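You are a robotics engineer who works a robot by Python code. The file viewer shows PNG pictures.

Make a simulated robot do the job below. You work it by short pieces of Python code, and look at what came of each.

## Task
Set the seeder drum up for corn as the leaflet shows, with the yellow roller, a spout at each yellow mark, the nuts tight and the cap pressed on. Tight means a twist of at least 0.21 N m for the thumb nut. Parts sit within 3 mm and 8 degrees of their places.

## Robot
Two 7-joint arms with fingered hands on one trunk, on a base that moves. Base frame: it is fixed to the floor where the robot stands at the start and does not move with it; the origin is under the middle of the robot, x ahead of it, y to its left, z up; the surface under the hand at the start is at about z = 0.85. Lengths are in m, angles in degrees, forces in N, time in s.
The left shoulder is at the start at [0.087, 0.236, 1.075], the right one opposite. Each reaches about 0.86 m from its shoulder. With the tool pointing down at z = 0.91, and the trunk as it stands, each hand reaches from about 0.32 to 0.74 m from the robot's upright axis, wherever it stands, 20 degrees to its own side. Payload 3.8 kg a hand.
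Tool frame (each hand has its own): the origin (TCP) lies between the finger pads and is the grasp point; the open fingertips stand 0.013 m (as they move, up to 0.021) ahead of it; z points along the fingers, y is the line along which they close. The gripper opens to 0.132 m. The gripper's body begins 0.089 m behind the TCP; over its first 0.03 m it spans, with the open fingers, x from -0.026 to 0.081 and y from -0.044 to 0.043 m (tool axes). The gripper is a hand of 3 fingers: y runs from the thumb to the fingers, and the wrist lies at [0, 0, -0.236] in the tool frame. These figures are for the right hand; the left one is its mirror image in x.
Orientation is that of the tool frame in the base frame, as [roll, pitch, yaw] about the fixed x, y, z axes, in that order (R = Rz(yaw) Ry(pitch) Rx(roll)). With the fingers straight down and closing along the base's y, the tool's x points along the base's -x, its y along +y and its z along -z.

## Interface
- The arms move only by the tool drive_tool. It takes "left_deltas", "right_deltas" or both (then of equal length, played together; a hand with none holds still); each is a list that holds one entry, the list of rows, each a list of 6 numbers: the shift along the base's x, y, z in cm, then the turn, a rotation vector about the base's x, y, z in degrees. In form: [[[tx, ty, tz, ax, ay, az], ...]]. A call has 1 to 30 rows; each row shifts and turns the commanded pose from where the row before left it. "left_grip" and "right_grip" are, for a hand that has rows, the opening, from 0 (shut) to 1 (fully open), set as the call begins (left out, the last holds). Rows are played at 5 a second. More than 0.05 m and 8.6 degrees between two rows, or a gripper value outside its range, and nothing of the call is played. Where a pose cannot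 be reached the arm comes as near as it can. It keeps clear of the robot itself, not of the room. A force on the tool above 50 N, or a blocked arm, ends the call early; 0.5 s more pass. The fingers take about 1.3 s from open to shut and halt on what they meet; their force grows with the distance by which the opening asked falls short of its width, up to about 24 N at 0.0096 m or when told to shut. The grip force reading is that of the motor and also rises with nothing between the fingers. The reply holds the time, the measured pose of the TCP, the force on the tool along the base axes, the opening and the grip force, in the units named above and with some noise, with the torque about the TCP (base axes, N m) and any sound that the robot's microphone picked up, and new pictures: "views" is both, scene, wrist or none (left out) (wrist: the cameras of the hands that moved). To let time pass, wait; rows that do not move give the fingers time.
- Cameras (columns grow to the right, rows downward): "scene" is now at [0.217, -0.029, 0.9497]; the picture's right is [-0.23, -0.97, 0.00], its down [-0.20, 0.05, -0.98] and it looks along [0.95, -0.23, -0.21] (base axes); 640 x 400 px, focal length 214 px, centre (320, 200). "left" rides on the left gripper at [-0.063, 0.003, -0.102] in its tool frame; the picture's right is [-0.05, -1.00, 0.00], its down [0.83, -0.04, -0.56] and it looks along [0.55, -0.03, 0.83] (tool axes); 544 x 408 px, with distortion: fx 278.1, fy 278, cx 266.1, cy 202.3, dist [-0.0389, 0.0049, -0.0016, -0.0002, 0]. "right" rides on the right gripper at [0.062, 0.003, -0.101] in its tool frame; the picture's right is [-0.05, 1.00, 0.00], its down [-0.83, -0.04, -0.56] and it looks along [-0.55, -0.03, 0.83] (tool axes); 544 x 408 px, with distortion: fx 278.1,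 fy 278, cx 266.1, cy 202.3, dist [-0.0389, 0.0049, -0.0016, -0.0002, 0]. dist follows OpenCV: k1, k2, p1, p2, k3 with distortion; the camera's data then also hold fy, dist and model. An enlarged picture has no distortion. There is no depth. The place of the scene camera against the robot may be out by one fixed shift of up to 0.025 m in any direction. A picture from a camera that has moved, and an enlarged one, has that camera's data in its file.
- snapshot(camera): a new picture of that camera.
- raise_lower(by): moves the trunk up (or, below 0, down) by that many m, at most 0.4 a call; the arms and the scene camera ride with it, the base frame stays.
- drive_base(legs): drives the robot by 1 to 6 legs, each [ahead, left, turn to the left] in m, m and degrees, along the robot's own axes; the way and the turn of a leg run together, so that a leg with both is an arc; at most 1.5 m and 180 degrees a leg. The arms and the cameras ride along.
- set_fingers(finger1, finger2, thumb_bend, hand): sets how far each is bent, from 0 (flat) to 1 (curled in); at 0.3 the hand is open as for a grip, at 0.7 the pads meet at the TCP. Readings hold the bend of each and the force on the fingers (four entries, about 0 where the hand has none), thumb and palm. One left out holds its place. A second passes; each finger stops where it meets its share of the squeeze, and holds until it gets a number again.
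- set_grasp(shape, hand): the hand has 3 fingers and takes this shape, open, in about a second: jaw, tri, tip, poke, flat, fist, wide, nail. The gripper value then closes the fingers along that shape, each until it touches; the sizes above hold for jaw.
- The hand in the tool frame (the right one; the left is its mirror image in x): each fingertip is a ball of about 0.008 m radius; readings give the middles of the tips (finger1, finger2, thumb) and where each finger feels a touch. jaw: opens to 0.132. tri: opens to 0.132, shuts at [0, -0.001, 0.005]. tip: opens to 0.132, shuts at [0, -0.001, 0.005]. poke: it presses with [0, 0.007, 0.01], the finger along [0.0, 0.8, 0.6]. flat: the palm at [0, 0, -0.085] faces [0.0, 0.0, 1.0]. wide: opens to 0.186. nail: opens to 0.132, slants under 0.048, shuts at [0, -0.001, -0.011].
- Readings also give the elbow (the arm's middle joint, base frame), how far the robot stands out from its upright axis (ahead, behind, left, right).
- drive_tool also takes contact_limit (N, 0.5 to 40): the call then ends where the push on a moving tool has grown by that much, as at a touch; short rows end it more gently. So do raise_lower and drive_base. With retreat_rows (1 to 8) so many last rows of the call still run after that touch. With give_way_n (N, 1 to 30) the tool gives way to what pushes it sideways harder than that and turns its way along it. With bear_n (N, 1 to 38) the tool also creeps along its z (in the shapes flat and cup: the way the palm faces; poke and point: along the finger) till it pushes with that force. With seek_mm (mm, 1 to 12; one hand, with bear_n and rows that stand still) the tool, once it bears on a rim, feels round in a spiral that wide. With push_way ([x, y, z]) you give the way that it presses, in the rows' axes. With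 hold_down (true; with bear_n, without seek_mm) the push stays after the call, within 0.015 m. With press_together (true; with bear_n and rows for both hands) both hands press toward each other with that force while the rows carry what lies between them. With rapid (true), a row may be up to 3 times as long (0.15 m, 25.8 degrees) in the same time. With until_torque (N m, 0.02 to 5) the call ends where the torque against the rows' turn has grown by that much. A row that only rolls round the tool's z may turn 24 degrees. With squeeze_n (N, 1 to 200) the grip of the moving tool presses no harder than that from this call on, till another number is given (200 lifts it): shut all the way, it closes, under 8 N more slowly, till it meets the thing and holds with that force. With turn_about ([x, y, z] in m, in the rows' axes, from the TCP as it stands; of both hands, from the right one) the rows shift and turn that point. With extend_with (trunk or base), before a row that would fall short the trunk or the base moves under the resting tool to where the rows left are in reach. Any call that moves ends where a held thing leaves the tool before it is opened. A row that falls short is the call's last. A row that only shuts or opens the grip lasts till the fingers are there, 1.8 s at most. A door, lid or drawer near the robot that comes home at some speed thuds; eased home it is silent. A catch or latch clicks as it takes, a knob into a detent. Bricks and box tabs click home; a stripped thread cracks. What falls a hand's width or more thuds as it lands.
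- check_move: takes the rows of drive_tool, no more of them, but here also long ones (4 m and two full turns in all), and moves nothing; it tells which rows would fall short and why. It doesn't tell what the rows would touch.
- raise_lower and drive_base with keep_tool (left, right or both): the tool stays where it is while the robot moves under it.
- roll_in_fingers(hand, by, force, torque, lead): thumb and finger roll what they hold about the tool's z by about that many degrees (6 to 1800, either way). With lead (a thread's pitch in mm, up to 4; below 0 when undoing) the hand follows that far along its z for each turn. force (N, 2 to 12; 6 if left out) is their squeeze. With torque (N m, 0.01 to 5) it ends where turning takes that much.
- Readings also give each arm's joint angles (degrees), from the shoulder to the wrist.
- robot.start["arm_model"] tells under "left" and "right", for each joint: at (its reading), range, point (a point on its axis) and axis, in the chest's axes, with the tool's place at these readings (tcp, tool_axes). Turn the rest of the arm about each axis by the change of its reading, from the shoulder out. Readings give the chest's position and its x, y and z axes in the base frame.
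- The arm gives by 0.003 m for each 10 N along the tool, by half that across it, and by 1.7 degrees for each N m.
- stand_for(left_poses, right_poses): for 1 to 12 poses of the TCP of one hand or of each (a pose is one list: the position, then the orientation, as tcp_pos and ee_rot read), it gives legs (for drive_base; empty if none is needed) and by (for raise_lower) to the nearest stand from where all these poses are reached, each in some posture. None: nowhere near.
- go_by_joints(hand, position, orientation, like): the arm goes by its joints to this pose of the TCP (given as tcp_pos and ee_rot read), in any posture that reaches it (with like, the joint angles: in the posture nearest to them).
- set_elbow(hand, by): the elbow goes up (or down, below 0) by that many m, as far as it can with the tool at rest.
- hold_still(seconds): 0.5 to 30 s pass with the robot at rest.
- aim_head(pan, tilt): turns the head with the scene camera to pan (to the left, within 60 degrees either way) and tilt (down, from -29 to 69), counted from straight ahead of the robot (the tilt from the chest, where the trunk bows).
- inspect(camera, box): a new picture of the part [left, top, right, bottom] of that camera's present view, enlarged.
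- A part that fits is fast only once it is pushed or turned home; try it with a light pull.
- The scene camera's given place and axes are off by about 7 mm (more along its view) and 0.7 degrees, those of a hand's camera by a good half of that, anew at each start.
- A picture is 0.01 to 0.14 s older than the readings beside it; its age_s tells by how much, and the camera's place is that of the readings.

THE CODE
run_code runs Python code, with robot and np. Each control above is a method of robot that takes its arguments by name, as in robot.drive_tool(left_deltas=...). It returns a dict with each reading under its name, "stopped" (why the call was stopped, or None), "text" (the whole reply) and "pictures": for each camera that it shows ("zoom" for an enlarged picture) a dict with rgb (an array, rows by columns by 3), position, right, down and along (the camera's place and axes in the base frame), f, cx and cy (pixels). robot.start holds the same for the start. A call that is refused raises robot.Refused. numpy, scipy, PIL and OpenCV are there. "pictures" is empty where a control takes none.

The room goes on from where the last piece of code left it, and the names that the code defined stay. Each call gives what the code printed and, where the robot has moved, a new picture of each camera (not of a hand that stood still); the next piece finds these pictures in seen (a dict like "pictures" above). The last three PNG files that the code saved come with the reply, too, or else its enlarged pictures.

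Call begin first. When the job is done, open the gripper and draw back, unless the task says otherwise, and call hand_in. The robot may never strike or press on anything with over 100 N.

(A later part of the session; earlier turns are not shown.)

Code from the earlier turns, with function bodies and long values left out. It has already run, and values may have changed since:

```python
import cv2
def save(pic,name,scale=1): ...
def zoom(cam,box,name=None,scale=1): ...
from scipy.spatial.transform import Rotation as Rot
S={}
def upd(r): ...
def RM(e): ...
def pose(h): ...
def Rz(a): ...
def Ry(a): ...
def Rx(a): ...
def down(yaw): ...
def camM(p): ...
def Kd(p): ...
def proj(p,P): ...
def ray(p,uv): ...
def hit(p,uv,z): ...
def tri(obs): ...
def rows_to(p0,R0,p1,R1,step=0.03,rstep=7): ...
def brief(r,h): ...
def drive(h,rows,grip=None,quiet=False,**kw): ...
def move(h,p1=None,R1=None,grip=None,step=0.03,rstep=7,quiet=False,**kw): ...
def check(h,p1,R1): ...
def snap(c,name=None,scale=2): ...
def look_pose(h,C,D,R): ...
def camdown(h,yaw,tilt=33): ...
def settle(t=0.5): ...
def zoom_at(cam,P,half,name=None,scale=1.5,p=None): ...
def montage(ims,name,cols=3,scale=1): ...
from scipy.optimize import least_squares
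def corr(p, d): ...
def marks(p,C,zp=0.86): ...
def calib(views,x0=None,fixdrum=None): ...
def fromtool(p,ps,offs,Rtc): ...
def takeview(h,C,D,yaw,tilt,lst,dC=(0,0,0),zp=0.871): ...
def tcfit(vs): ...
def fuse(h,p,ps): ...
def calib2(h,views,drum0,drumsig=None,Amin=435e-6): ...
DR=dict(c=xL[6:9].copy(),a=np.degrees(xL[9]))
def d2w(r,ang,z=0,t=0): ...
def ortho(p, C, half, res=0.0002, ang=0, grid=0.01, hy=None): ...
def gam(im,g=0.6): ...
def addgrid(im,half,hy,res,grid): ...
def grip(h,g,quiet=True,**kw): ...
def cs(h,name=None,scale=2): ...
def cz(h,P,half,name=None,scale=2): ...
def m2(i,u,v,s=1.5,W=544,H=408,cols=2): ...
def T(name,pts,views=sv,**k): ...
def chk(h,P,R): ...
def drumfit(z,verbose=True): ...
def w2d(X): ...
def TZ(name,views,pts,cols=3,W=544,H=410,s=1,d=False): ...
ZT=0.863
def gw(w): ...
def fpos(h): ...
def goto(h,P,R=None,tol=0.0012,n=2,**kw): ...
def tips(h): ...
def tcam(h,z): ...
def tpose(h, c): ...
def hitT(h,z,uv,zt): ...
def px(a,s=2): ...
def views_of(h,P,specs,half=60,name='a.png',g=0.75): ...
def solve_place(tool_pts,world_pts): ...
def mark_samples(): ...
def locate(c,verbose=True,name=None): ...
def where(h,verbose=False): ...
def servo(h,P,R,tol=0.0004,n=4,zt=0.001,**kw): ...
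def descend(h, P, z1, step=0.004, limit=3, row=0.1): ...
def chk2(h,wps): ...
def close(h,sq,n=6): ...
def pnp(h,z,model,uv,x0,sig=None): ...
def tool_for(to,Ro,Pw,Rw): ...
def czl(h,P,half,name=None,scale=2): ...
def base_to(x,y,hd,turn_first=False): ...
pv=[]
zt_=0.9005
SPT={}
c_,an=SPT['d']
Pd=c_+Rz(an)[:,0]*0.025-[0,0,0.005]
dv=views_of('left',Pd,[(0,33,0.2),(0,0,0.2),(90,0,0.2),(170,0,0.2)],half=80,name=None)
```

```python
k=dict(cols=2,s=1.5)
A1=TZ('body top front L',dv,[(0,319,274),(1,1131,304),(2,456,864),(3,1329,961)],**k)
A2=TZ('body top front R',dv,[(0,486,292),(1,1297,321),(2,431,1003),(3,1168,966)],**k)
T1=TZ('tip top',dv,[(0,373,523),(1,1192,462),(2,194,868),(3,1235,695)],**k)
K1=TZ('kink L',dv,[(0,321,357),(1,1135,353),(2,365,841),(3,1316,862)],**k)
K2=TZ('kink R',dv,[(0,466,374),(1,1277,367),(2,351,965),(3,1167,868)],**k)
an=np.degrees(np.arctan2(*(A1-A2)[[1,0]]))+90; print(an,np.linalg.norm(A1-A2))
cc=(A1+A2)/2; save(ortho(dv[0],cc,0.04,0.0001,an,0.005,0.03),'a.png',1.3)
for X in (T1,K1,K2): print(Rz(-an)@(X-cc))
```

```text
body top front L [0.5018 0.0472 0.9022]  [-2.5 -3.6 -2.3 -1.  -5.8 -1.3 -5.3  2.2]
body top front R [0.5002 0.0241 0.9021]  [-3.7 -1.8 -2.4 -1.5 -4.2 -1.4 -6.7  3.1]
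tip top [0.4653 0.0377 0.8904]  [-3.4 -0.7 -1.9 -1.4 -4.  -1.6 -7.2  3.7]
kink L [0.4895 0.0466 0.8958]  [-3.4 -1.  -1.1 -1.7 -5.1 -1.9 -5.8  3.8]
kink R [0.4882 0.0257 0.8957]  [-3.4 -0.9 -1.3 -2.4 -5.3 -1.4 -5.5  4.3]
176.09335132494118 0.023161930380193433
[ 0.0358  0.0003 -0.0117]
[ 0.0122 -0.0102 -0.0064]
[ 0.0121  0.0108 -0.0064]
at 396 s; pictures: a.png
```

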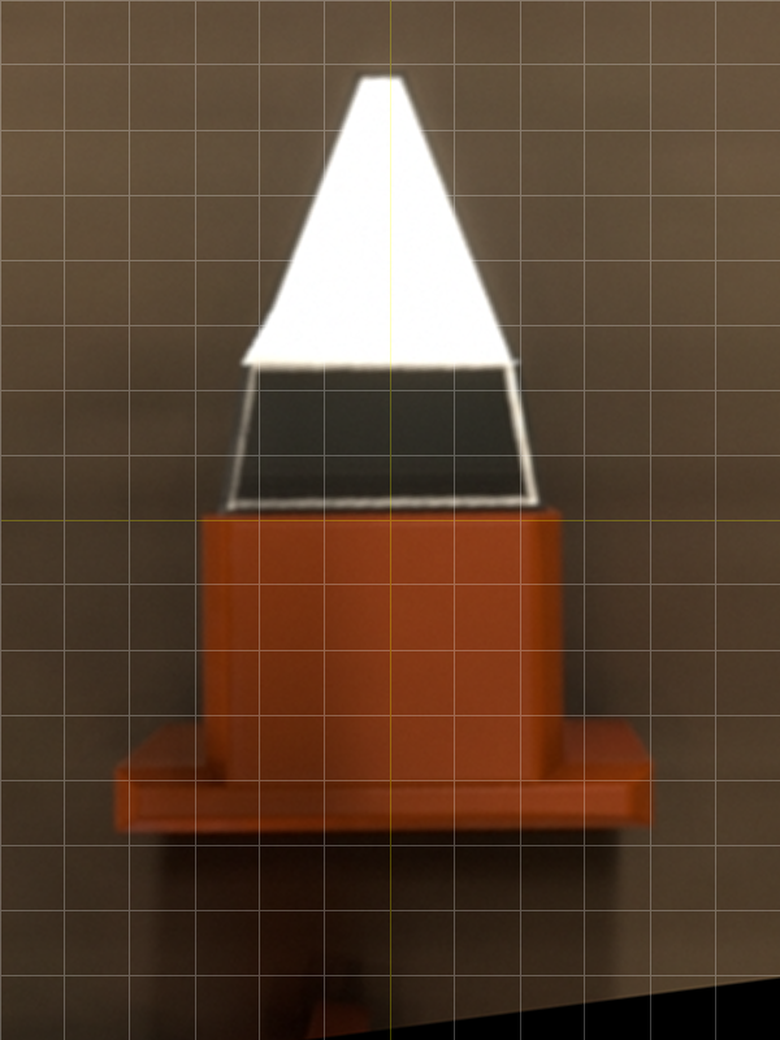

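```python
def slab(s0,s1,w,H,cs0,cs1,cw,cz_):
    v=[]
    for z,a0,a1,b_ in [(0,cs0,cs1,cw),(-cz_,0,0,0),(-H+cz_,0,0,0),(-H,cs0,cs1,cw)]:
        for s in (s0+a0,s1-a1):
            for t in (-w+b_,w-b_): v.append([s,t,z])
    return np.array(v)
def spout_model(wf=0.0206,tf=0.0023,H=0.0385,wb=0.0138,lb=0.0222,cz_=0.002): 
    return [slab(-tf,tf,wf,H,0.0011,0.0011,0.0018,cz_),slab(0,lb,wb,H,0,0,0.002,cz_)]
def inside_orange(c): return (c[...,0]>1.55*c[...,1])&(c[...,0]>25)
def is_finger(c): return ((c[...,2]>1.25*c[...,0])&(c[...,1]>1.35*c[...,0])&(c[...,2]>0.68*c[...,1]))
def sil_points(cam,parts,t,R,ds=0.0012):
    UVs=[proj(cam,v@R.T+t) for v in parts]; hulls=[cv2.convexHull(u.astype(np.float32),returnPoints=False)[:,0] for u in UVs]
    P=[];N=[];I=[]
    for k,(v,u,hi) in enumerate(zip(parts,UVs,hulls)):
        cen=u.mean(0)
        for i,j in zip(hi,np.roll(hi,-1)):
            L=np.linalg.norm(v[i]-v[j]); d=u[j]-u[i]
            if L<0.003 or np.linalg.norm(d)<6: continue
            n=np.array([d[1],-d[0]])/np.linalg.norm(d); n*=np.sign(n@(u[i]-cen))
            m=max(1,int(min(L/ds,np.linalg.norm(d)/3)))
            for s in (np.arange(m)+.5)/m:
                q=u[i]+d*s
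                if any(cv2.pointPolygonTest(UVs[o][hulls[o]].astype(np.float32),(float(q[0]),float(q[1])),True)>-3 for o in range(len(parts)) if o!=k): continue
                P.append(v[i]+(v[j]-v[i])*s); N.append(n); I.append((k,i,j,s))
    return np.array(P),np.array(N),I
def sil_obs(cam,parts,t,R,rng,inside,skip=None):
    P,N,I=sil_points(cam,parts,t,R); uv=proj(cam,P@R.T+t); im=cam['rgb'].astype(np.float32); H,W=im.shape[:2]
    s=np.arange(-rng-6,rng+6.01,0.5); Q=(uv[:,None]+N[:,None]*s[None,:,None]).astype(np.float32)
    pr=cv2.remap(im,Q[...,0],Q[...,1],cv2.INTER_LINEAR,borderMode=cv2.BORDER_REPLICATE); ins=inside(pr); fin=is_finger(pr)
    g=np.linalg.norm(np.gradient(pr,axis=1),axis=2); out=[]
    for i in range(len(P)):
        if skip is not None and skip(P[i]): continue
        cand=[k for k in range(12,len(s)-12) if ins[i,k] and not ins[i,k+1] and ins[i,k-6:k].all() and not ins[i,k+1:k+9].any() and not fin[i,k:k+12].any()]
        if not cand: continue
        k=min(cand,key=lambda k:abs(s[k])); q=Q[i,k]
        if not(4<q[0]<W-5 and 4<q[1]<H-5): continue
        w=g[i,k-3:k+5]**2; out.append((i,uv[i]+N[i]*(w@s[k-3:k+5])/w.sum()))
    idx=[o[0] for o in out]
    return P[idx],N[idx],np.array([o[1] for o in out]),[I[i] for i in idx]
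def draw_model(cam,parts,t,R,scale=2,pts=None,g=0.8):
    im=cv2.resize(gam(cam['rgb'],g),None,fx=scale,fy=scale,interpolation=cv2.INTER_CUBIC)
    for v in parts:
        u=((proj(cam,v@R.T+t)+.5)*scale-.5); h_=cv2.convexHull(u.astype(np.float32))
        cv2.polylines(im,[np.round(h_*16).astype(np.int32)],True,(0,255,255),1,cv2.LINE_AA,4)
    if pts is not None:
        for q in pts: cv2.circle(im,tuple(np.round((q+.5)*scale-.5).astype(int)),1,(255,255,255),-1)
    return im
def fit_sil(cam,parts,t,R,sig,inside=inside_orange,rngs=(25,12,6,4),skip=None,verbose=True):
    # sig: prior widths for the shift (frame axes) and the turn (frame axes, deg)
    t0,R0=np.array(t,float),R.copy(); x=np.zeros(6); sg=np.r_[sig[:3],np.radians(sig[3:])]
    for rng in rngs:
        t,R=t0+x[:3],Rot.from_rotvec(x[3:]).as_matrix()@R0
        P,N,UV,_=sil_obs(cam,parts,t,R,rng,inside,skip)
        if len(P)<8: print('fit_sil: too few'); break
        def f(x):
            u=proj(cam,P@(Rot.from_rotvec(x[3:]).as_matrix()@R0).T+t0+x[:3]); r=((u-UV)*N).sum(1)/max(1.0,rng/6)
            return np.r_[np.sign(r)*np.sqrt(np.log1p(r*r)),x/sg]
        so=least_squares(f,x,x_scale=[.001]*3+[.01]*3); x=so.x
    t,R=t0+x[:3],Rot.from_rotvec(x[3:]).as_matrix()@R0
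    r=((proj(cam,P@R.T+t)-UV)*N).sum(1)
    if verbose: print('fit n',len(P),'moved mm',(x[:3]*1000).round(1),'deg',np.degrees(x[3:]).round(1),'med res px',np.median(abs(r)).round(2))
    return t,R,UV
SM=spout_model(); t0=cc-Rz(an)[:,0]*0.0222; ims=[]
for v in dv:
    t,R,UV=fit_sil(v,SM,t0,Rz(an),[.003,.003,.0003,.01,.01,3]); ims.append(draw_model(v,SM,t,R,1.5,UV))
montage(ims,'a.png',2)
```

```text
fit n 99 moved mm [-0.3 -0.4  0.5] deg [-0.  -0.   0.6] med res px 0.77
fit n 143 moved mm [ 0.  -0.2  0.8] deg [-0.   0.   0.5] med res px 0.41
fit n 93 moved mm [ 0.6 -0.2  0.1] deg [ 0.  -0.  -0.7] med res px 0.41
fit n 117 moved mm [-2.5  1.5  1.3] deg [0.  0.  0.1] med res px 0.62
at 396 s; pictures: a.png
```

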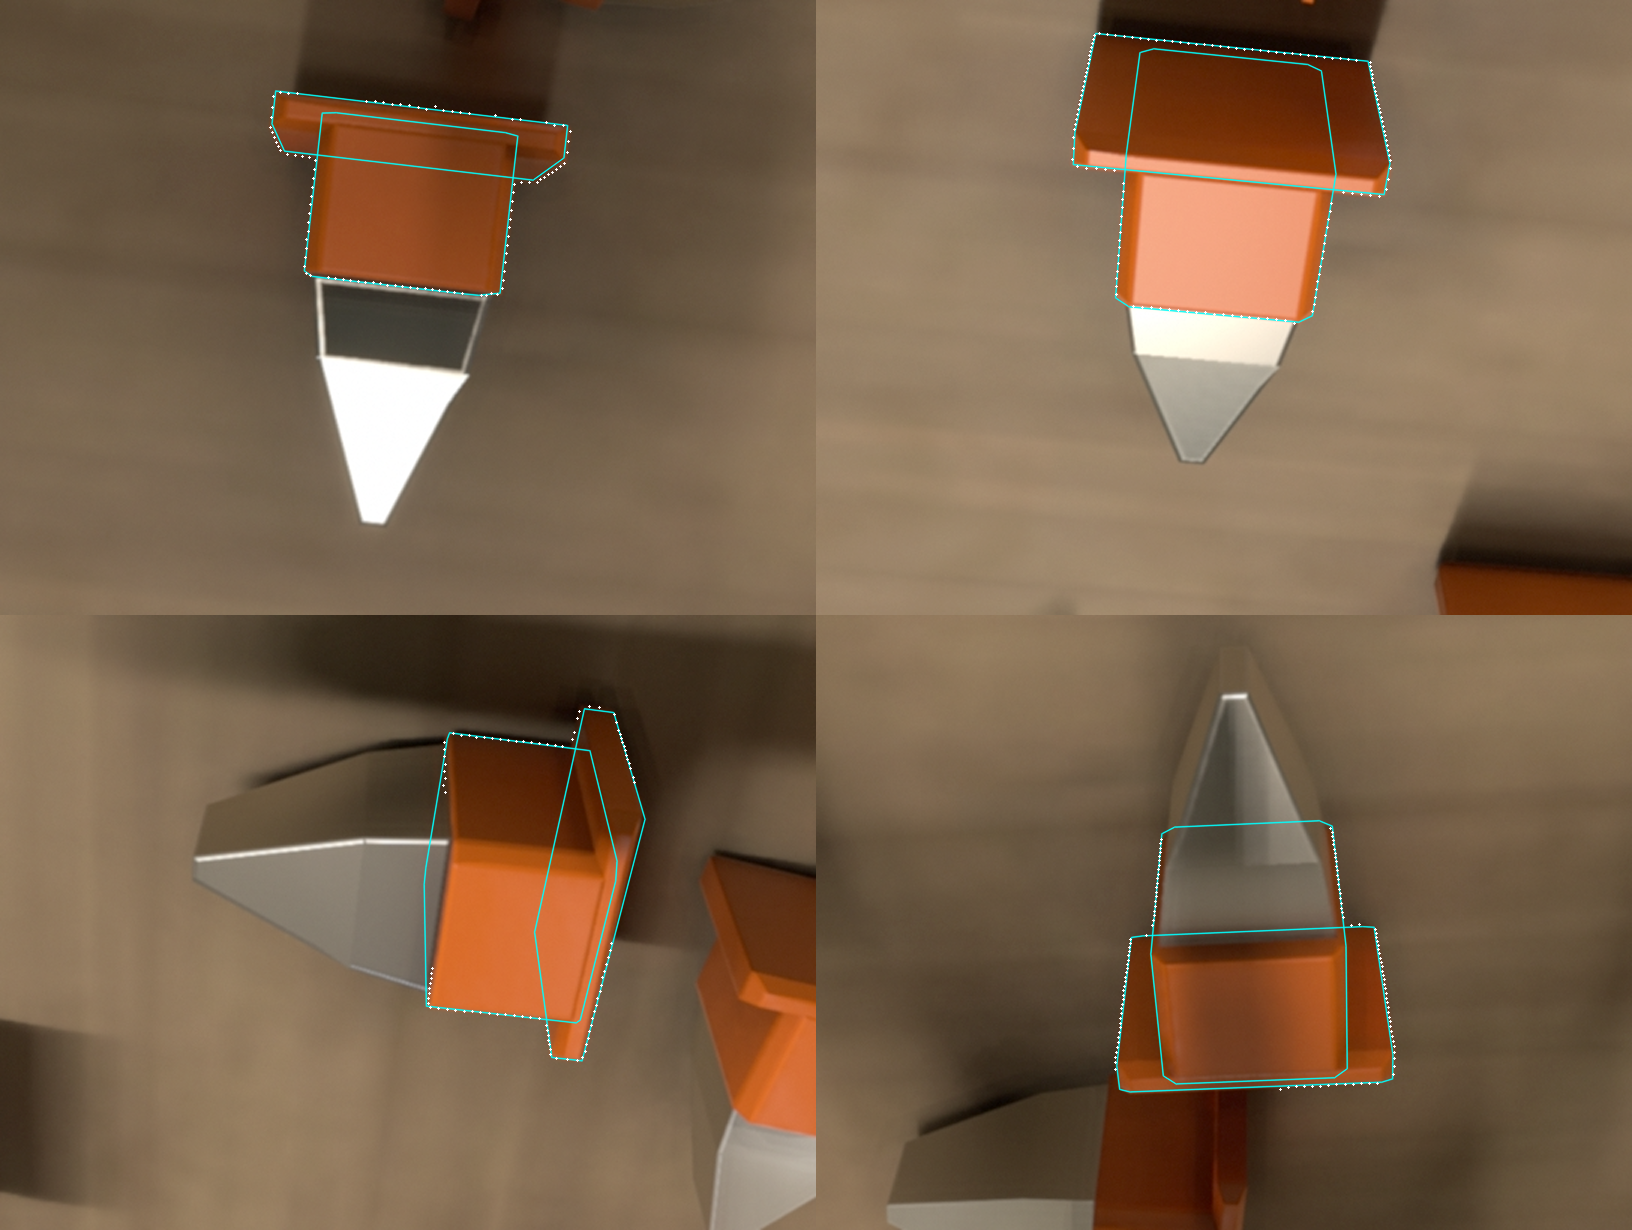

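```python
def refine_dims(views,model,d0,t0,R0,inside,dsig):
    d=np.array(d0); ps=[]
    for v in views: ps.append(fit_sil(v,model(*d),t0,R0,[.003,.003,.0005,.01,.01,3],inside,verbose=False)[:2])
    obs=[sil_obs(v,model(*d),t,R,4,inside) for v,(t,R) in zip(views,ps)]; n=len(d)
    def f(x):
        M=model(*x[:n]); o=[(x[:n]-d)/dsig]
        for k,(v,(t,R),(P,N,UV,I)) in enumerate(zip(views,ps,obs)):
            y=x[n+4*k:n+4*k+4]; Pm=np.array([M[a][i]+(M[a][j]-M[a][i])*s for a,i,j,s in I])
            r=((proj(v,Pm@(Rz(y[3]*100)@R).T+t+y[:3])-UV)*N).sum(1); o+=[np.sign(r)*np.sqrt(np.log1p(r*r))*0.5,[(t[2]+y[2]-x[2]-ZT)/0.0006]]
        return np.concatenate(o)
    s=least_squares(f,np.r_[d,np.zeros(4*len(views))],x_scale=0.001); print(s.x[:n]*1000,s.x[n:].reshape(-1,4)*1000); return s.x[:n]
sd=refine_dims([dv[0],dv[1],dv[3]],spout_model,[0.0206,0.0023,0.0385,0.0138,0.0222],t0,Rz(an),inside_orange,0.0007)
move('left',[0.50,0.12,1.0],down(90),quiet=True); move('left',[0.50,0.15,1.0],down(20),quiet=True); print(S['left_joint angles'])
RS=0.09825
for k in range(6):
    P=d2w(RS+0.029,60*k); P[2]=0.9; a_=DR['a']+60*k+180; a_=(a_+180)%360-180
    for yw in ([a_,a_+360] if a_<-120 else [a_]):
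        print(k,round(yw),chk2('left',[([0.5,0.15,1.0],down((20+yw)/2)),(P+[0,0,0.08],down(yw)),(P,down(yw))])[:150])
for n,(c_,a_) in SPT.items():
    P=c_+Rz(a_)[:,0]*0.029; P[2]=0.892; yw=(a_+180+90)%360-90
    print(n,round(yw),chk2('left',[([0.5,0.15,1.0],down((20+yw)/2)),(P+[0,0,0.08],down(yw)),(P,down(yw))])[:150])
```

```text
[20.9932  2.5568 38.7229 13.9844 22.0464] [[-0.0862 -0.0773 -1.3466 -0.569 ]
 [-1.178  -0.0597 -1.9219 -1.2716]
 [ 1.8714 -0.162  -2.4285  1.4629]]
[127.4, 80.4, -77.2, 112.2, -68.0, 95.8, -0.5]
0 -153 left hand would fall short: row 7, 8, 9 (row 7: joint 6, 7 at its end (1 is at the shoulder); short by 0.011 m and 4.0 degrees; another posture of the
0 207 every row is in reach
1 -93 every row is in reach
2 -33 every row is in reach
3 27 every row is in reach
4 87 every row is in reach
5 147 every row is in reach
a 160 every row is in reach
b -1 every row is in reach
c 181 every row is in reach
d -1 every row is in reach
e 78 every row is in reach
f 79 every row is in reach
at 401 s; pictures: scene, left
```

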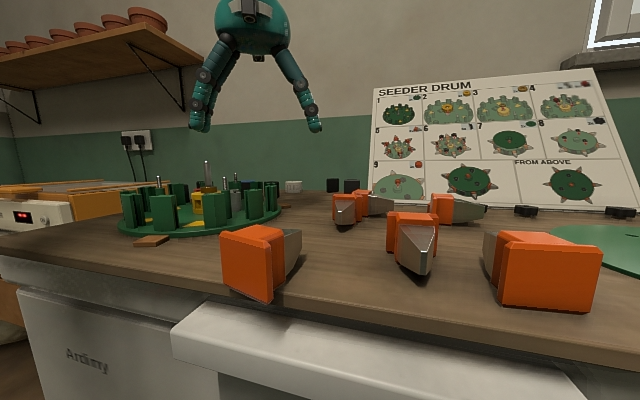

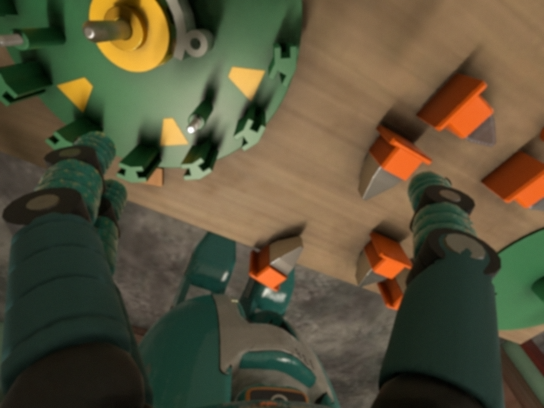

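```python
SM=spout_model(*sd); HS=sd[2]; ZS=ZT+HS
def yaw_of(R): 
    v=-R[:,0]; return np.degrees(np.arctan2(v[1],v[0]))
def unw(y,lo=-140): return (y-lo)%360+lo
def go(h,P,R,yaw=None,step=0.025,rstep=7,grip=None,lo=-140,**kw):
    p0,R0=pose(h); y0=unw(yaw_of(R0),lo); y1=unw(yaw_of(R),lo) if yaw is None else yaw
    A0=Rz(-y0)@R0; A1=Rz(-y1)@R; rv=Rot.from_matrix(A1@A0.T).as_rotvec()
    n=int(max(1,np.ceil(np.linalg.norm(np.array(P)-p0)/step),np.ceil((abs(y1-y0)+np.degrees(np.linalg.norm(rv)))/rstep)))
    Rs=[Rz(y0+(y1-y0)*i/n)@Rot.from_rotvec(rv*i/n).as_matrix()@A0 for i in range(n+1)]
    rows=[list((np.array(P)-p0)*100/n)+list(Rot.from_matrix(Rs[i+1]@Rs[i].T).as_rotvec(degrees=True)) for i in range(n)]
    while rows:
        r=drive(h,rows[:30],grip,quiet=True,**kw); rows=rows[30:]
        if r['stopped']: break
    e=np.linalg.norm(pose(h)[0]-P); er=np.linalg.norm(Rot.from_matrix(R@pose(h)[1].T).as_rotvec(degrees=True))
    if e>0.006 or er>2: print('go: off by',round(e,4),round(er,1),r['text'][:300]); raise RuntimeError('go fell short')
    return r
GS=0.0295; GD=0.0095
def spout_hover(n):
    global cur
    c_,a_=SPT[n]; t=np.r_[c_[:2],ZS]; R=down(a_+180); P=t+Rz(a_)[:,0]*GS
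    p=pose('left')[0]
    go('left',[P[0],P[1],max(0.985,min(p[2],1.0))],R,grip=gw(0.040))
    go('left',P+[0,0,0.024],R,step=0.015); settle()
    z=cz('left',t+Rz(a_)[:,0]*0.005-[0,0,0.01],95)
    t,Ro,UV=fit_sil(z,SM,t,Rz(a_),[.005,.005,.0005,.01,.01,5],rngs=(45,25,12,6,4))
    a_=np.degrees(np.arctan2(Ro[1,0],Ro[0,0])); cur=dict(t=np.r_[t[:2],ZS],a=a_,im0=draw_model(z,SM,t,Ro,1.5,UV)); print(cur['t'],a_)
def spout_grasp(sq=12):
    t,a_=cur['t'],cur['a']; R=down(a_+180); P=t+Rz(a_)[:,0]*GS-[0,0,GD]
    goto('left',P+[0,0,0.018],R,tol=0.001,contact_limit=3)
    f=fpos('left'); d=(P-f)*100/8
    r=drive('left',[list(d)+[0,0,0]]*8,contact_limit=3,quiet=True)
    if r['stopped']: raise RuntimeError('touch on the way down')
    settle(); print('at',(fpos('left')-P)*1000)
    close('left',sq)
    z=cz('left',t+Rz(a_)[:,0]*0.005-[0,0,0.01],110); p,Rn=tpose('left',z); tz=tcam('left',z)
    to,Ro,UV=fit_sil(tz,SM,Rn.T@(t-p),Rn.T@Rz(a_),[.003,.003,.001,2,2,5],rngs=(35,20,12,6,4))
    cur.update(to=to,Ro=Ro,im1=draw_model(tz,SM,to,Ro,1.5,UV)); print('in hand',to)
spout_hover('d'); spout_grasp(); montage([cur['im0'],cur['im1']],'a.png',2)
```

```text
fit n 126 moved mm [-0.2  0.3  0. ] deg [ 0.   0.  -2.5] med res px 0.25
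[0.5221 0.0334 0.9017] 176.53447827223403
t=407.9 left p=[0.4933 0.0347 0.9107] e=[179.8, 0.1, 176.6] F=[0.6, 0.5, 0.8] T=[-0.02, -0.03, -0.01] w=0.0405 g=0.1 stop=None
at [-0.9207 -0.4024 -2.0796]
closed w 0.0206 g 8.2 [3.5, 3.3, 0.0, 0.0, 6.7, 0.0] [-0.0121  0.0206  0.0055  0.0124  0.0138  0.005   0.0002 -0.0175  0.0033] F [0.3, -0.6, 0.2]
fit n 97 moved mm [-1.3  0.9 -0.9] deg [ 1.1  0.5 -2.6] med res px 0.19
in hand [-0.0319  0.0013 -0.0125]
at 413 s; pictures: scene, left, a.png
```

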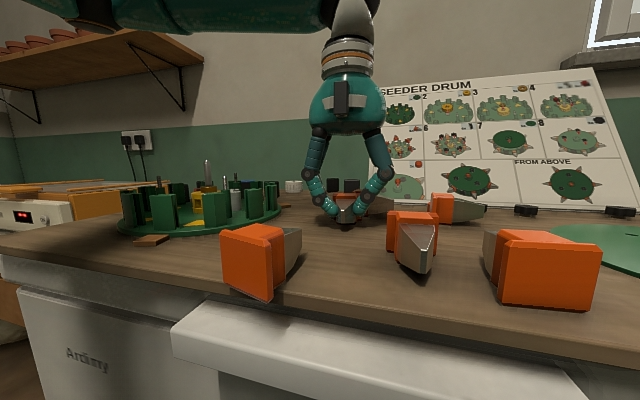

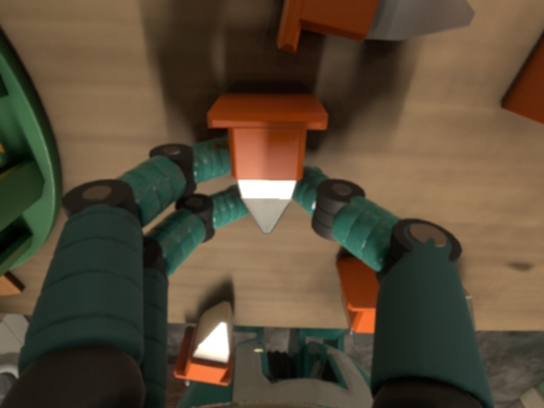

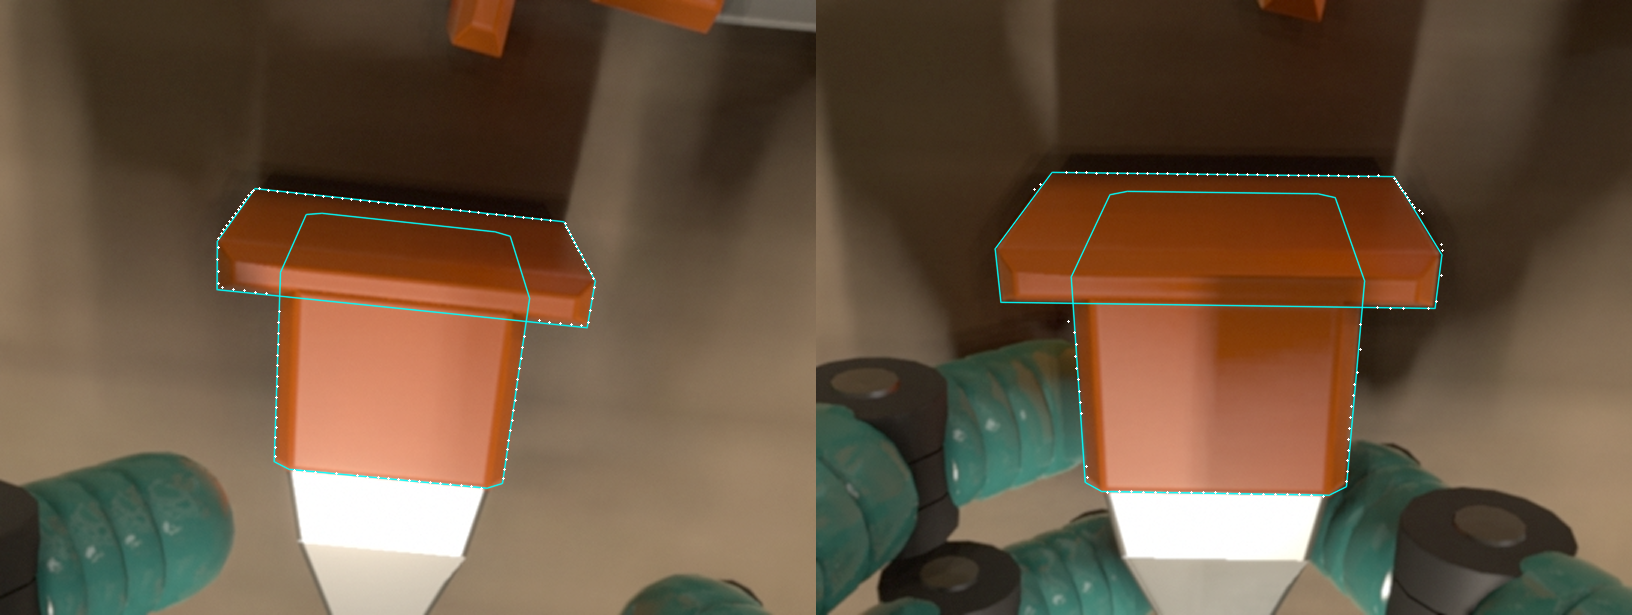

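```python
def inside_orange(c): return (c[...,0]>1.5*c[...,1])&(c[...,0]-c[...,1]>28)
ZF=DR['c'][2]-0.0003
def inhand(M,inside,half=110,look=None,sig=(.002,.002,.001,2,2,3),skip=None,rngs=(20,12,6,4)):
    settle(); p,Rn=pose('left'); 
    z=cz('left',p+Rn@(cur['to']+cur['Ro']@np.array([0.005,0,-0.01])),half); tz=tcam('left',z)
    to,Ro,UV=fit_sil(tz,M,cur['to'],cur['Ro'],list(sig),inside,rngs=rngs,skip=skip)
    cur.update(to=to,Ro=Ro,im2=draw_model(tz,M,to,Ro,1.5,UV)); print('in hand',to,S['left_finger forces'])
def target(ang,H):
    Pw=d2w(RS,ang); Pw[2]=ZF; Rw=Rz(DR['a']+ang)
    return tool_for(cur['to']+cur['Ro']@np.array([0,0,-H]),cur['Ro'],Pw,Rw)
def carry(ang,M,H,inside,via=None,**kw):
    drive('left',[[0,0,0.5,0,0,0]]*4,quiet=True)
    p,Rn=pose('left'); go('left',[p[0],p[1],0.99],Rn,step=0.015)
    Pp,Rp=target(ang,H)
    if via is not None: go('left',via[0],via[1],step=0.02)
    go('left',[Pp[0],Pp[1],0.99],Rp,step=0.02)
    go('left',Pp+[0,0,0.052],Rp,step=0.012)
    inhand(M,inside,**kw); Pp,Rp=target(ang,H); cur.update(Pp=Pp,Rp=Rp)
    print('target',Pp,Rot.from_matrix(Rp).as_euler('xyz',degrees=True).round(1)); p,Rn=where('left',True); print((p-Pp)*1000)
carry(60,SM,HS,inside_orange); save(cur['im2'],'a.png')
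```

```text
fit n 130 moved mm [ 0.4 -1.2 -0.2] deg [-0.8 -1.4  0.7] med res px 0.3
in hand [-0.0315  0.0001 -0.0128] [4.2, 2.3, 0.0, 0.0, 6.6, 0.0]
target [0.5278 0.3843 0.8974] [179.6  -0.8  84.5]
locate n 61 shift [0.0003 0.0004 0.0001] rot [-0.01 -0.01  0.  ] bias 3e-05 res 0.043 mm
[ 0.0491  2.318  50.8851]
at 423 s; pictures: scene, left, a.png
```

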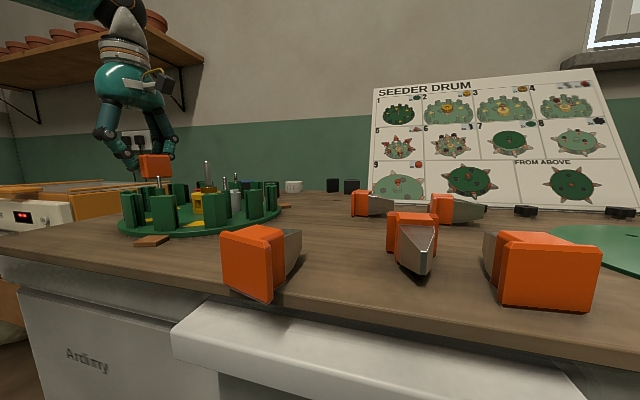

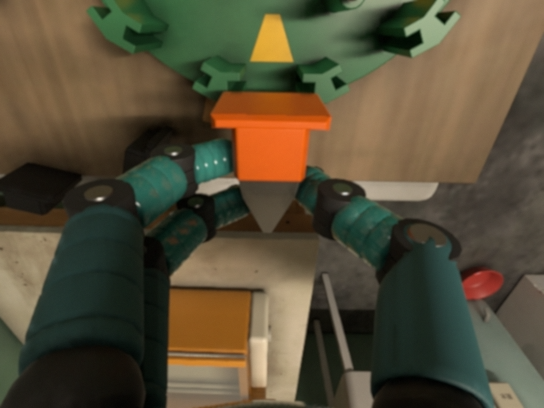

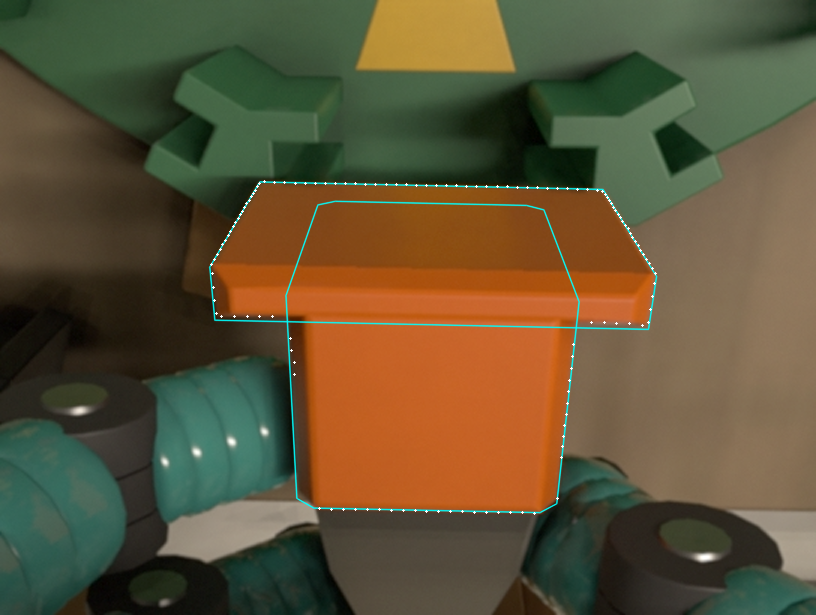

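```python
def slot_overlay(ang,M,half=110):
    p,Rn=pose('left'); z=czl('left',p+Rn@(cur['to']+cur['Ro']@np.array([0.0,0,-0.02])),half); p,Rn=tpose('left',z)
    im=draw_model(z,M,p+Rn@cur['to'],Rn@cur['Ro'],1.5)
    for sg in(1,-1):
        Q=[d2w(r_,ang,0.0385,sg*t_) for r_,t_ in [(0.0912,0.0153),(0.0953,0.0153),(0.0953,0.0214),(0.1012,0.0214),(0.1012,0.0153),(0.1051,0.0153)]]
        cv2.polylines(im,[np.round(((proj(z,Q)+.5)*1.5-.5)*16).astype(np.int32)],False,(255,255,0),1,cv2.LINE_AA,4)
    return im
Pp,Rp=cur['Pp'],cur['Rp']
servo('left',Pp+[0,0,0.042],Rp,contact_limit=3)
save(slot_overlay(60,SM),'a.png',1.4)
```

```text
err mm [-0.  -2.3 -8.8] deg [1.61 0.71 0.47] F [0.6, 0.0, -0.8]
  err mm [-0.8  0.5 -0.3] deg [ 0.18  0.35 -0.03] F [0.2, 0.5, -0.4]
  err mm [-0.7  0.2  1.1] deg [-0.07 -0.18  0.03] F [0.8, -0.2, -0.3]
  err mm [ 0.6  0.5 -0.2] deg [-0.24 -0.08 -0.03] F [-0.7, -0.8, 0.1]
  err mm [-0.   0.2  0.2] deg [-0.21 -0.12 -0.03] F [0.0, 0.2, -0.5]
at 428 s; pictures: scene, left, a.png
```

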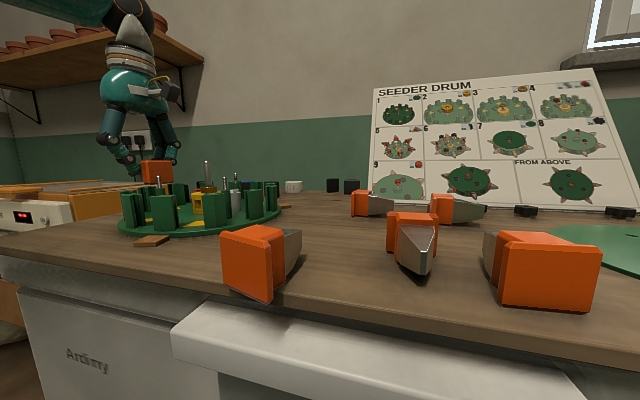

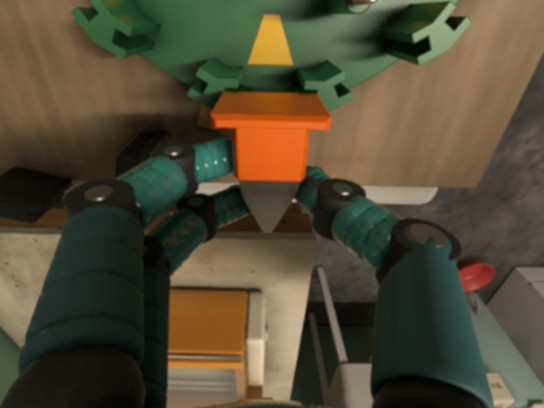

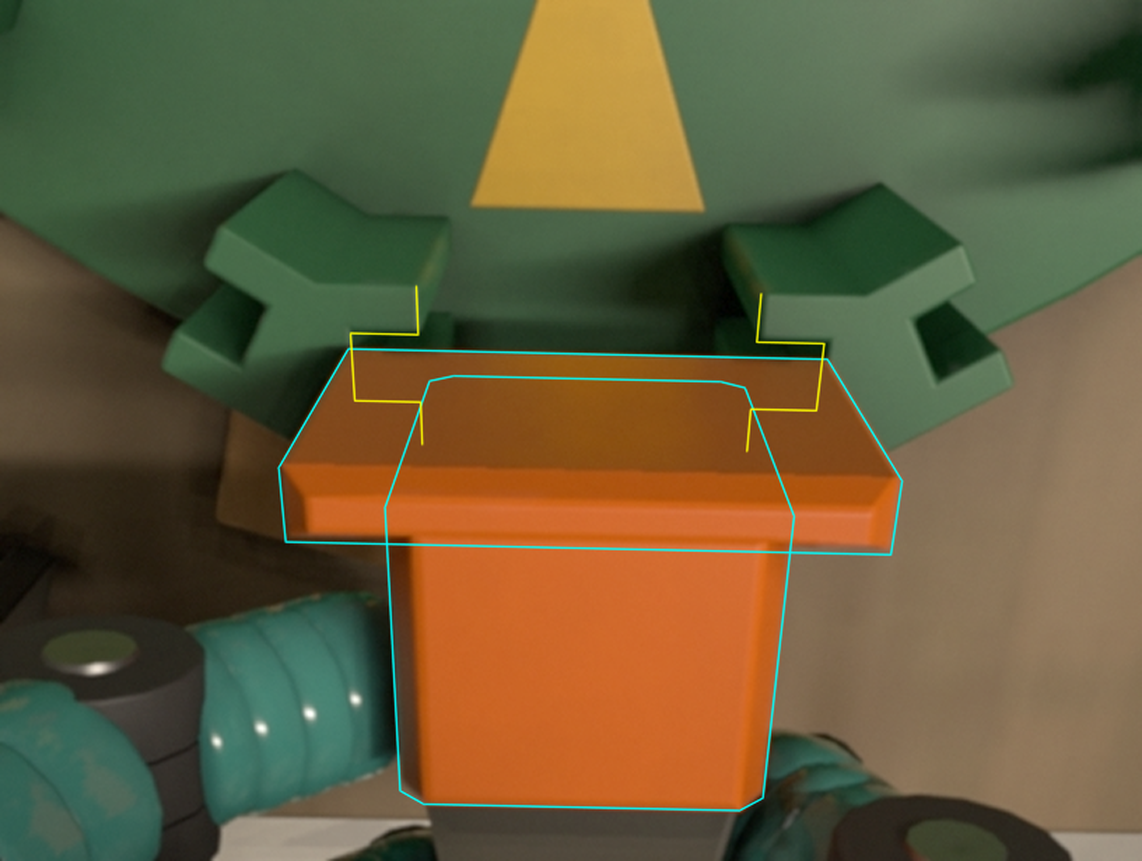

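```python
r=descend('left',Pp,Pp[2]-0.002,step=0.004,limit=3)
print(Pp); save(slot_overlay(60,SM),'a.png',1.2)
```

```text
z 0.9392 err mm [0.  0.2] F [0.5, 0.0, 0.0] [4.1, 2.4, 0.0, 0.0, 6.6, 0.1]
  z 0.9357 err mm [-0.2  0.3] F [0.4, -0.2, 0.1] [4.1, 2.4, 0.0, 0.0, 6.6, 0.0]
  z 0.9309 err mm [-0.3  0.3] F [-0.2, -0.2, 0.5] [4.1, 2.3, 0.1, 0.0, 6.5, 0.0]
  z 0.9272 err mm [-0.4  0.2] F [0.4, 0.3, -0.7] [3.9, 2.1, 0.1, 0.1, 6.7, 0.1]
  z 0.9243 err mm [ 0.5 -0.1] F [0.1, 0.4, -0.2] [3.8, 2.9, 0.0, 0.0, 6.8, 0.0]
  z 0.9194 err mm [ 0.5 -0.3] F [0.4, 0.0, -1.5] [3.7, 2.8, 0.1, 0.0, 6.8, 0.1]
  z 0.9156 err mm [-0.3 -0.5] F [-1.6, -0.6, -0.5] [3.5, 2.7, 0.1, 0.0, 7.0, 0.0]
  z 0.9117 err mm [ 0.4 -0.4] F [0.1, -0.4, -0.8] [3.7, 2.9, 0.0, 0.0, 6.8, 0.0]
  z 0.9089 err mm [-0.6  0.3] F [0.2, 0.0, 0.1] [3.2, 2.9, 0.1, 0.1, 7.3, 0.0]
  z 0.9036 err mm [-0.4  0.2] F [-0.4, -0.6, 0.3] [3.6, 2.9, 0.1, 0.1, 7.0, 0.1]
  z 0.9 err mm [-0.3 -0. ] F [-1.5, 0.3, -0.4] [3.7, 2.8, 0.0, 0.0, 7.0, 0.0]
t=446.0 left p=[0.5292 0.3832 0.8977] e=[179.8, -0.8, 84.5] F=[-0.3, 0.4, 0.7] T=[0.0, 0.02, 0.0] w=0.019 g=10.6 stop=stopped in row 4 (left hand): the force on the tool changed by as much as was asked; the commanded pose now lies on the row's line, as far along as the tool got
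  stop at [0.5281 0.3838 0.8978] err [-0.3  0.6] F [-1.1, 0.5, 0.3]
[0.5278 0.3843 0.8974]
at 447 s; pictures: scene, left, a.png
```

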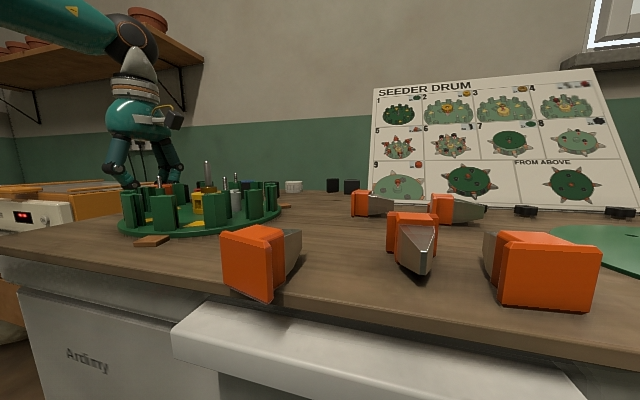

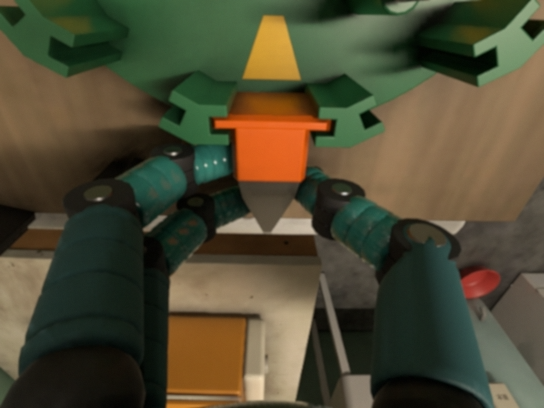

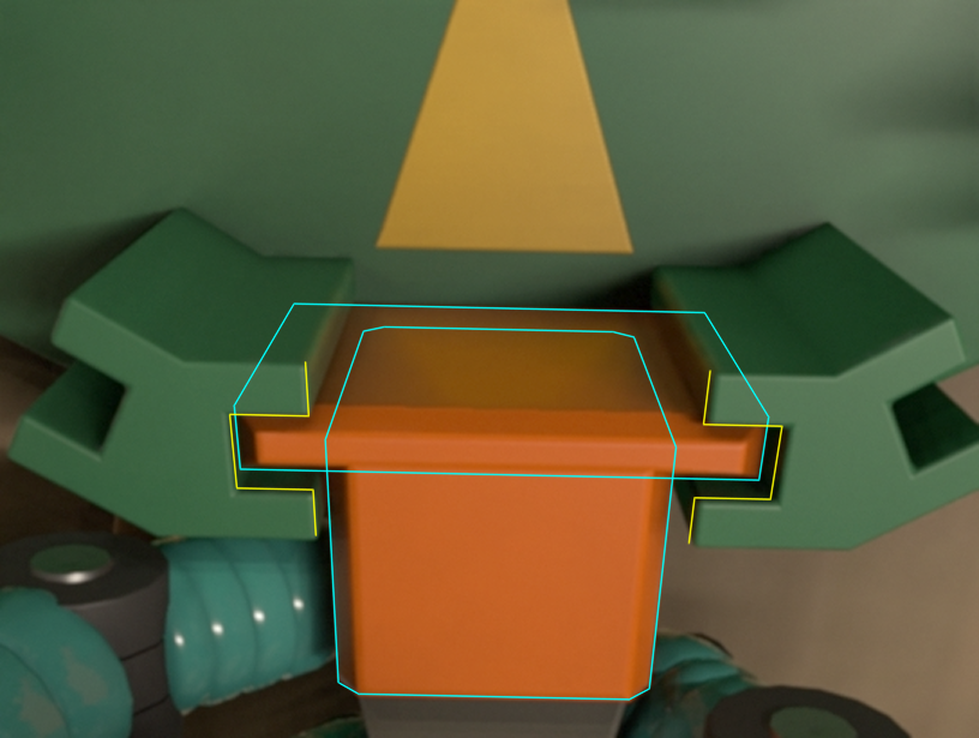

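```python
def release(w=0.036):
    grip('left',gw(w)); drive('left',[[0]*6]*2,quiet=True); 
    r=drive('left',[[0,0,0.4,0,0,0]]*7,contact_limit=4,quiet=True)
    if r['stopped']: raise RuntimeError('touch on the way up')
    p,Rn=pose('left'); go('left',[p[0],p[1],0.99],Rn,step=0.015)
def descend(h,P,z1,step=0.004,limit=3,row=0.1,v=False):
    log=[]
    for i in range(30):
        p,Rn=where(h); e=np.array(P)-p
        log.append(f"{p[2]:.4f} e{(e[:2]*1000).round(1)} F{np.round(S[h+'_contact_force'],1)}")
        if p[2]<z1+0.0006: print('  reached',log[-1]); r=None; break
        dz=min(step,p[2]-z1); n=int(np.ceil(dz*100/row))
        r=upd(robot.drive_tool(**{h+'_deltas':[[[float(e[0]*70/n),float(e[1]*70/n),float(-dz*100/n),0,0,0]]*n]},contact_limit=limit))
        if r['stopped']:
            F0=r[h+'_contact_force']; p,Rn=where(h); print('  stop',r['stopped'][:70],'at',p,'err',((np.array(P)-p)*1000).round(1),'F',F0); break
    if v: print('\n'.join(log))
    return r
def insert(ang,M,zstop=-0.002):
    Pp,Rp=cur['Pp'],cur['Rp']
    servo('left',Pp+[0,0,0.042],Rp,contact_limit=3); im=slot_overlay(ang,M)
    descend('left',Pp,Pp[2]+zstop,step=0.005,limit=3)
    montage([im,slot_overlay(ang,M)],'a.png',2)
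release()
go('left',[0.47,0.15,1.0],down(-20))
spout_hover('b'); spout_grasp(); montage([cur['im0'],cur['im1']],'a.png',2)
```

```text
fit n 132 moved mm [-0.7 -0.9  0.3] deg [ 0.   0.  -2.9] med res px 0.27
[ 0.4181 -0.0323  0.9017] 176.45609656527077
t=460.7 left p=[ 0.3885 -0.0308  0.9105] e=[179.9, 0.0, 176.6] F=[0.8, -0.2, 0.1] T=[-0.01, -0.03, 0.03] w=0.0394 g=0.0 stop=None
at [-0.2309  0.5208 -2.1253]
closed w 0.0175 g 12.5 [7.0, 5.5, 0.0, 0.1, 12.5, 0.1] [-0.0112  0.0208  0.0051  0.012   0.0164  0.005  -0.0002 -0.0162  0.0037] F [0.8, 0.8, -0.5]
fit n 99 moved mm [-0.3  2.4 -0.8] deg [ 1.5 -0.   0.6] med res px 0.17
in hand [-0.0301  0.0016 -0.0124]
at 466 s; pictures: scene, left, a.png
```

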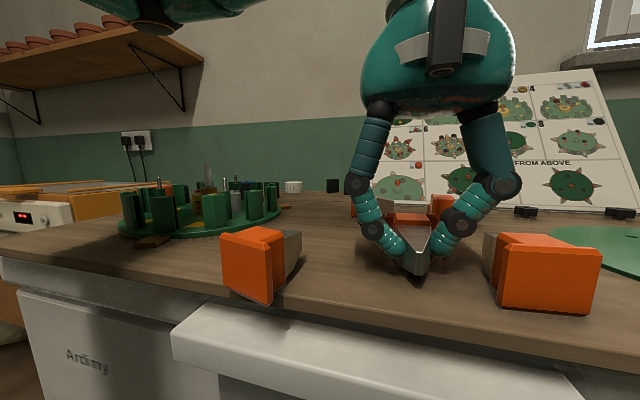

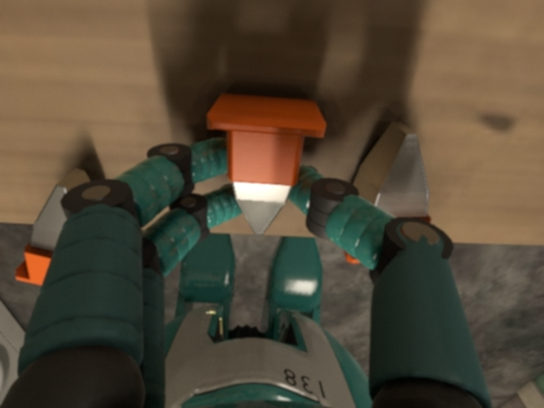

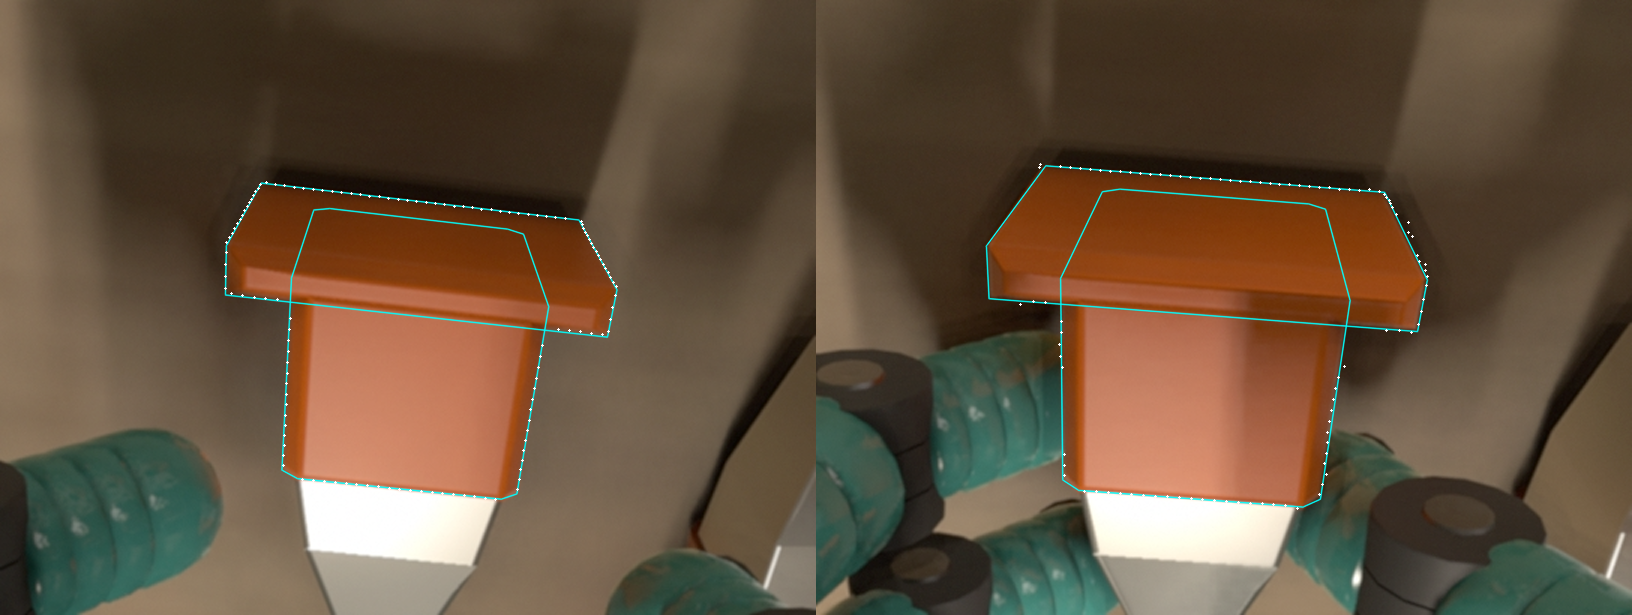

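```python
carry(120,SM,HS,inside_orange); save(cur['im2'],'b.png'); insert(120,SM)
```

```text
fit n 135 moved mm [-0.3 -1.4  1.6] deg [-2.4  1.4  0. ] med res px 0.34
in hand [-0.0304  0.0003 -0.0108] [6.1, 5.0, 0.0, 0.1, 11.2, 0.0]
target [0.4113 0.3248 0.8981] [-179.3    1.4  147.4]
locate n 63 shift [0.0007 0.0002 0.0002] rot [ 0.01 -0.01 -0.  ] bias 7e-05 res 0.069 mm
[-0.7192 -1.7272 49.7793]
  err mm [ 0.7  1.7 -7.7] deg [-2.54  0.11  0.06] F [0.0, -0.8, -1.0]
  err mm [-0.6 -1.9 -0.1] deg [-0.46  0.05  0.19] F [0.3, -0.4, 0.0]
  err mm [ 0.6  0.4 -0.2] deg [ 0.06 -0.37 -0.29] F [-0.1, -0.3, 0.1]
  err mm [0.6 0.3 0.1] deg [-0.02  0.16  0.14] F [0.9, -1.0, 0.1]
  err mm [-0.4  0.4 -1.6] deg [-0.23  0.19  0.09] F [-1.0, -1.1, 0.3]
  stop stopped in row 4 (left hand): the force on the tool changed by as much at [0.4114 0.3256 0.9036] err [-0.1 -0.8 -5.5] F [-0.1, 0.2, -0.9]
at 495 s; pictures: scene, left, b.png, a.png
```

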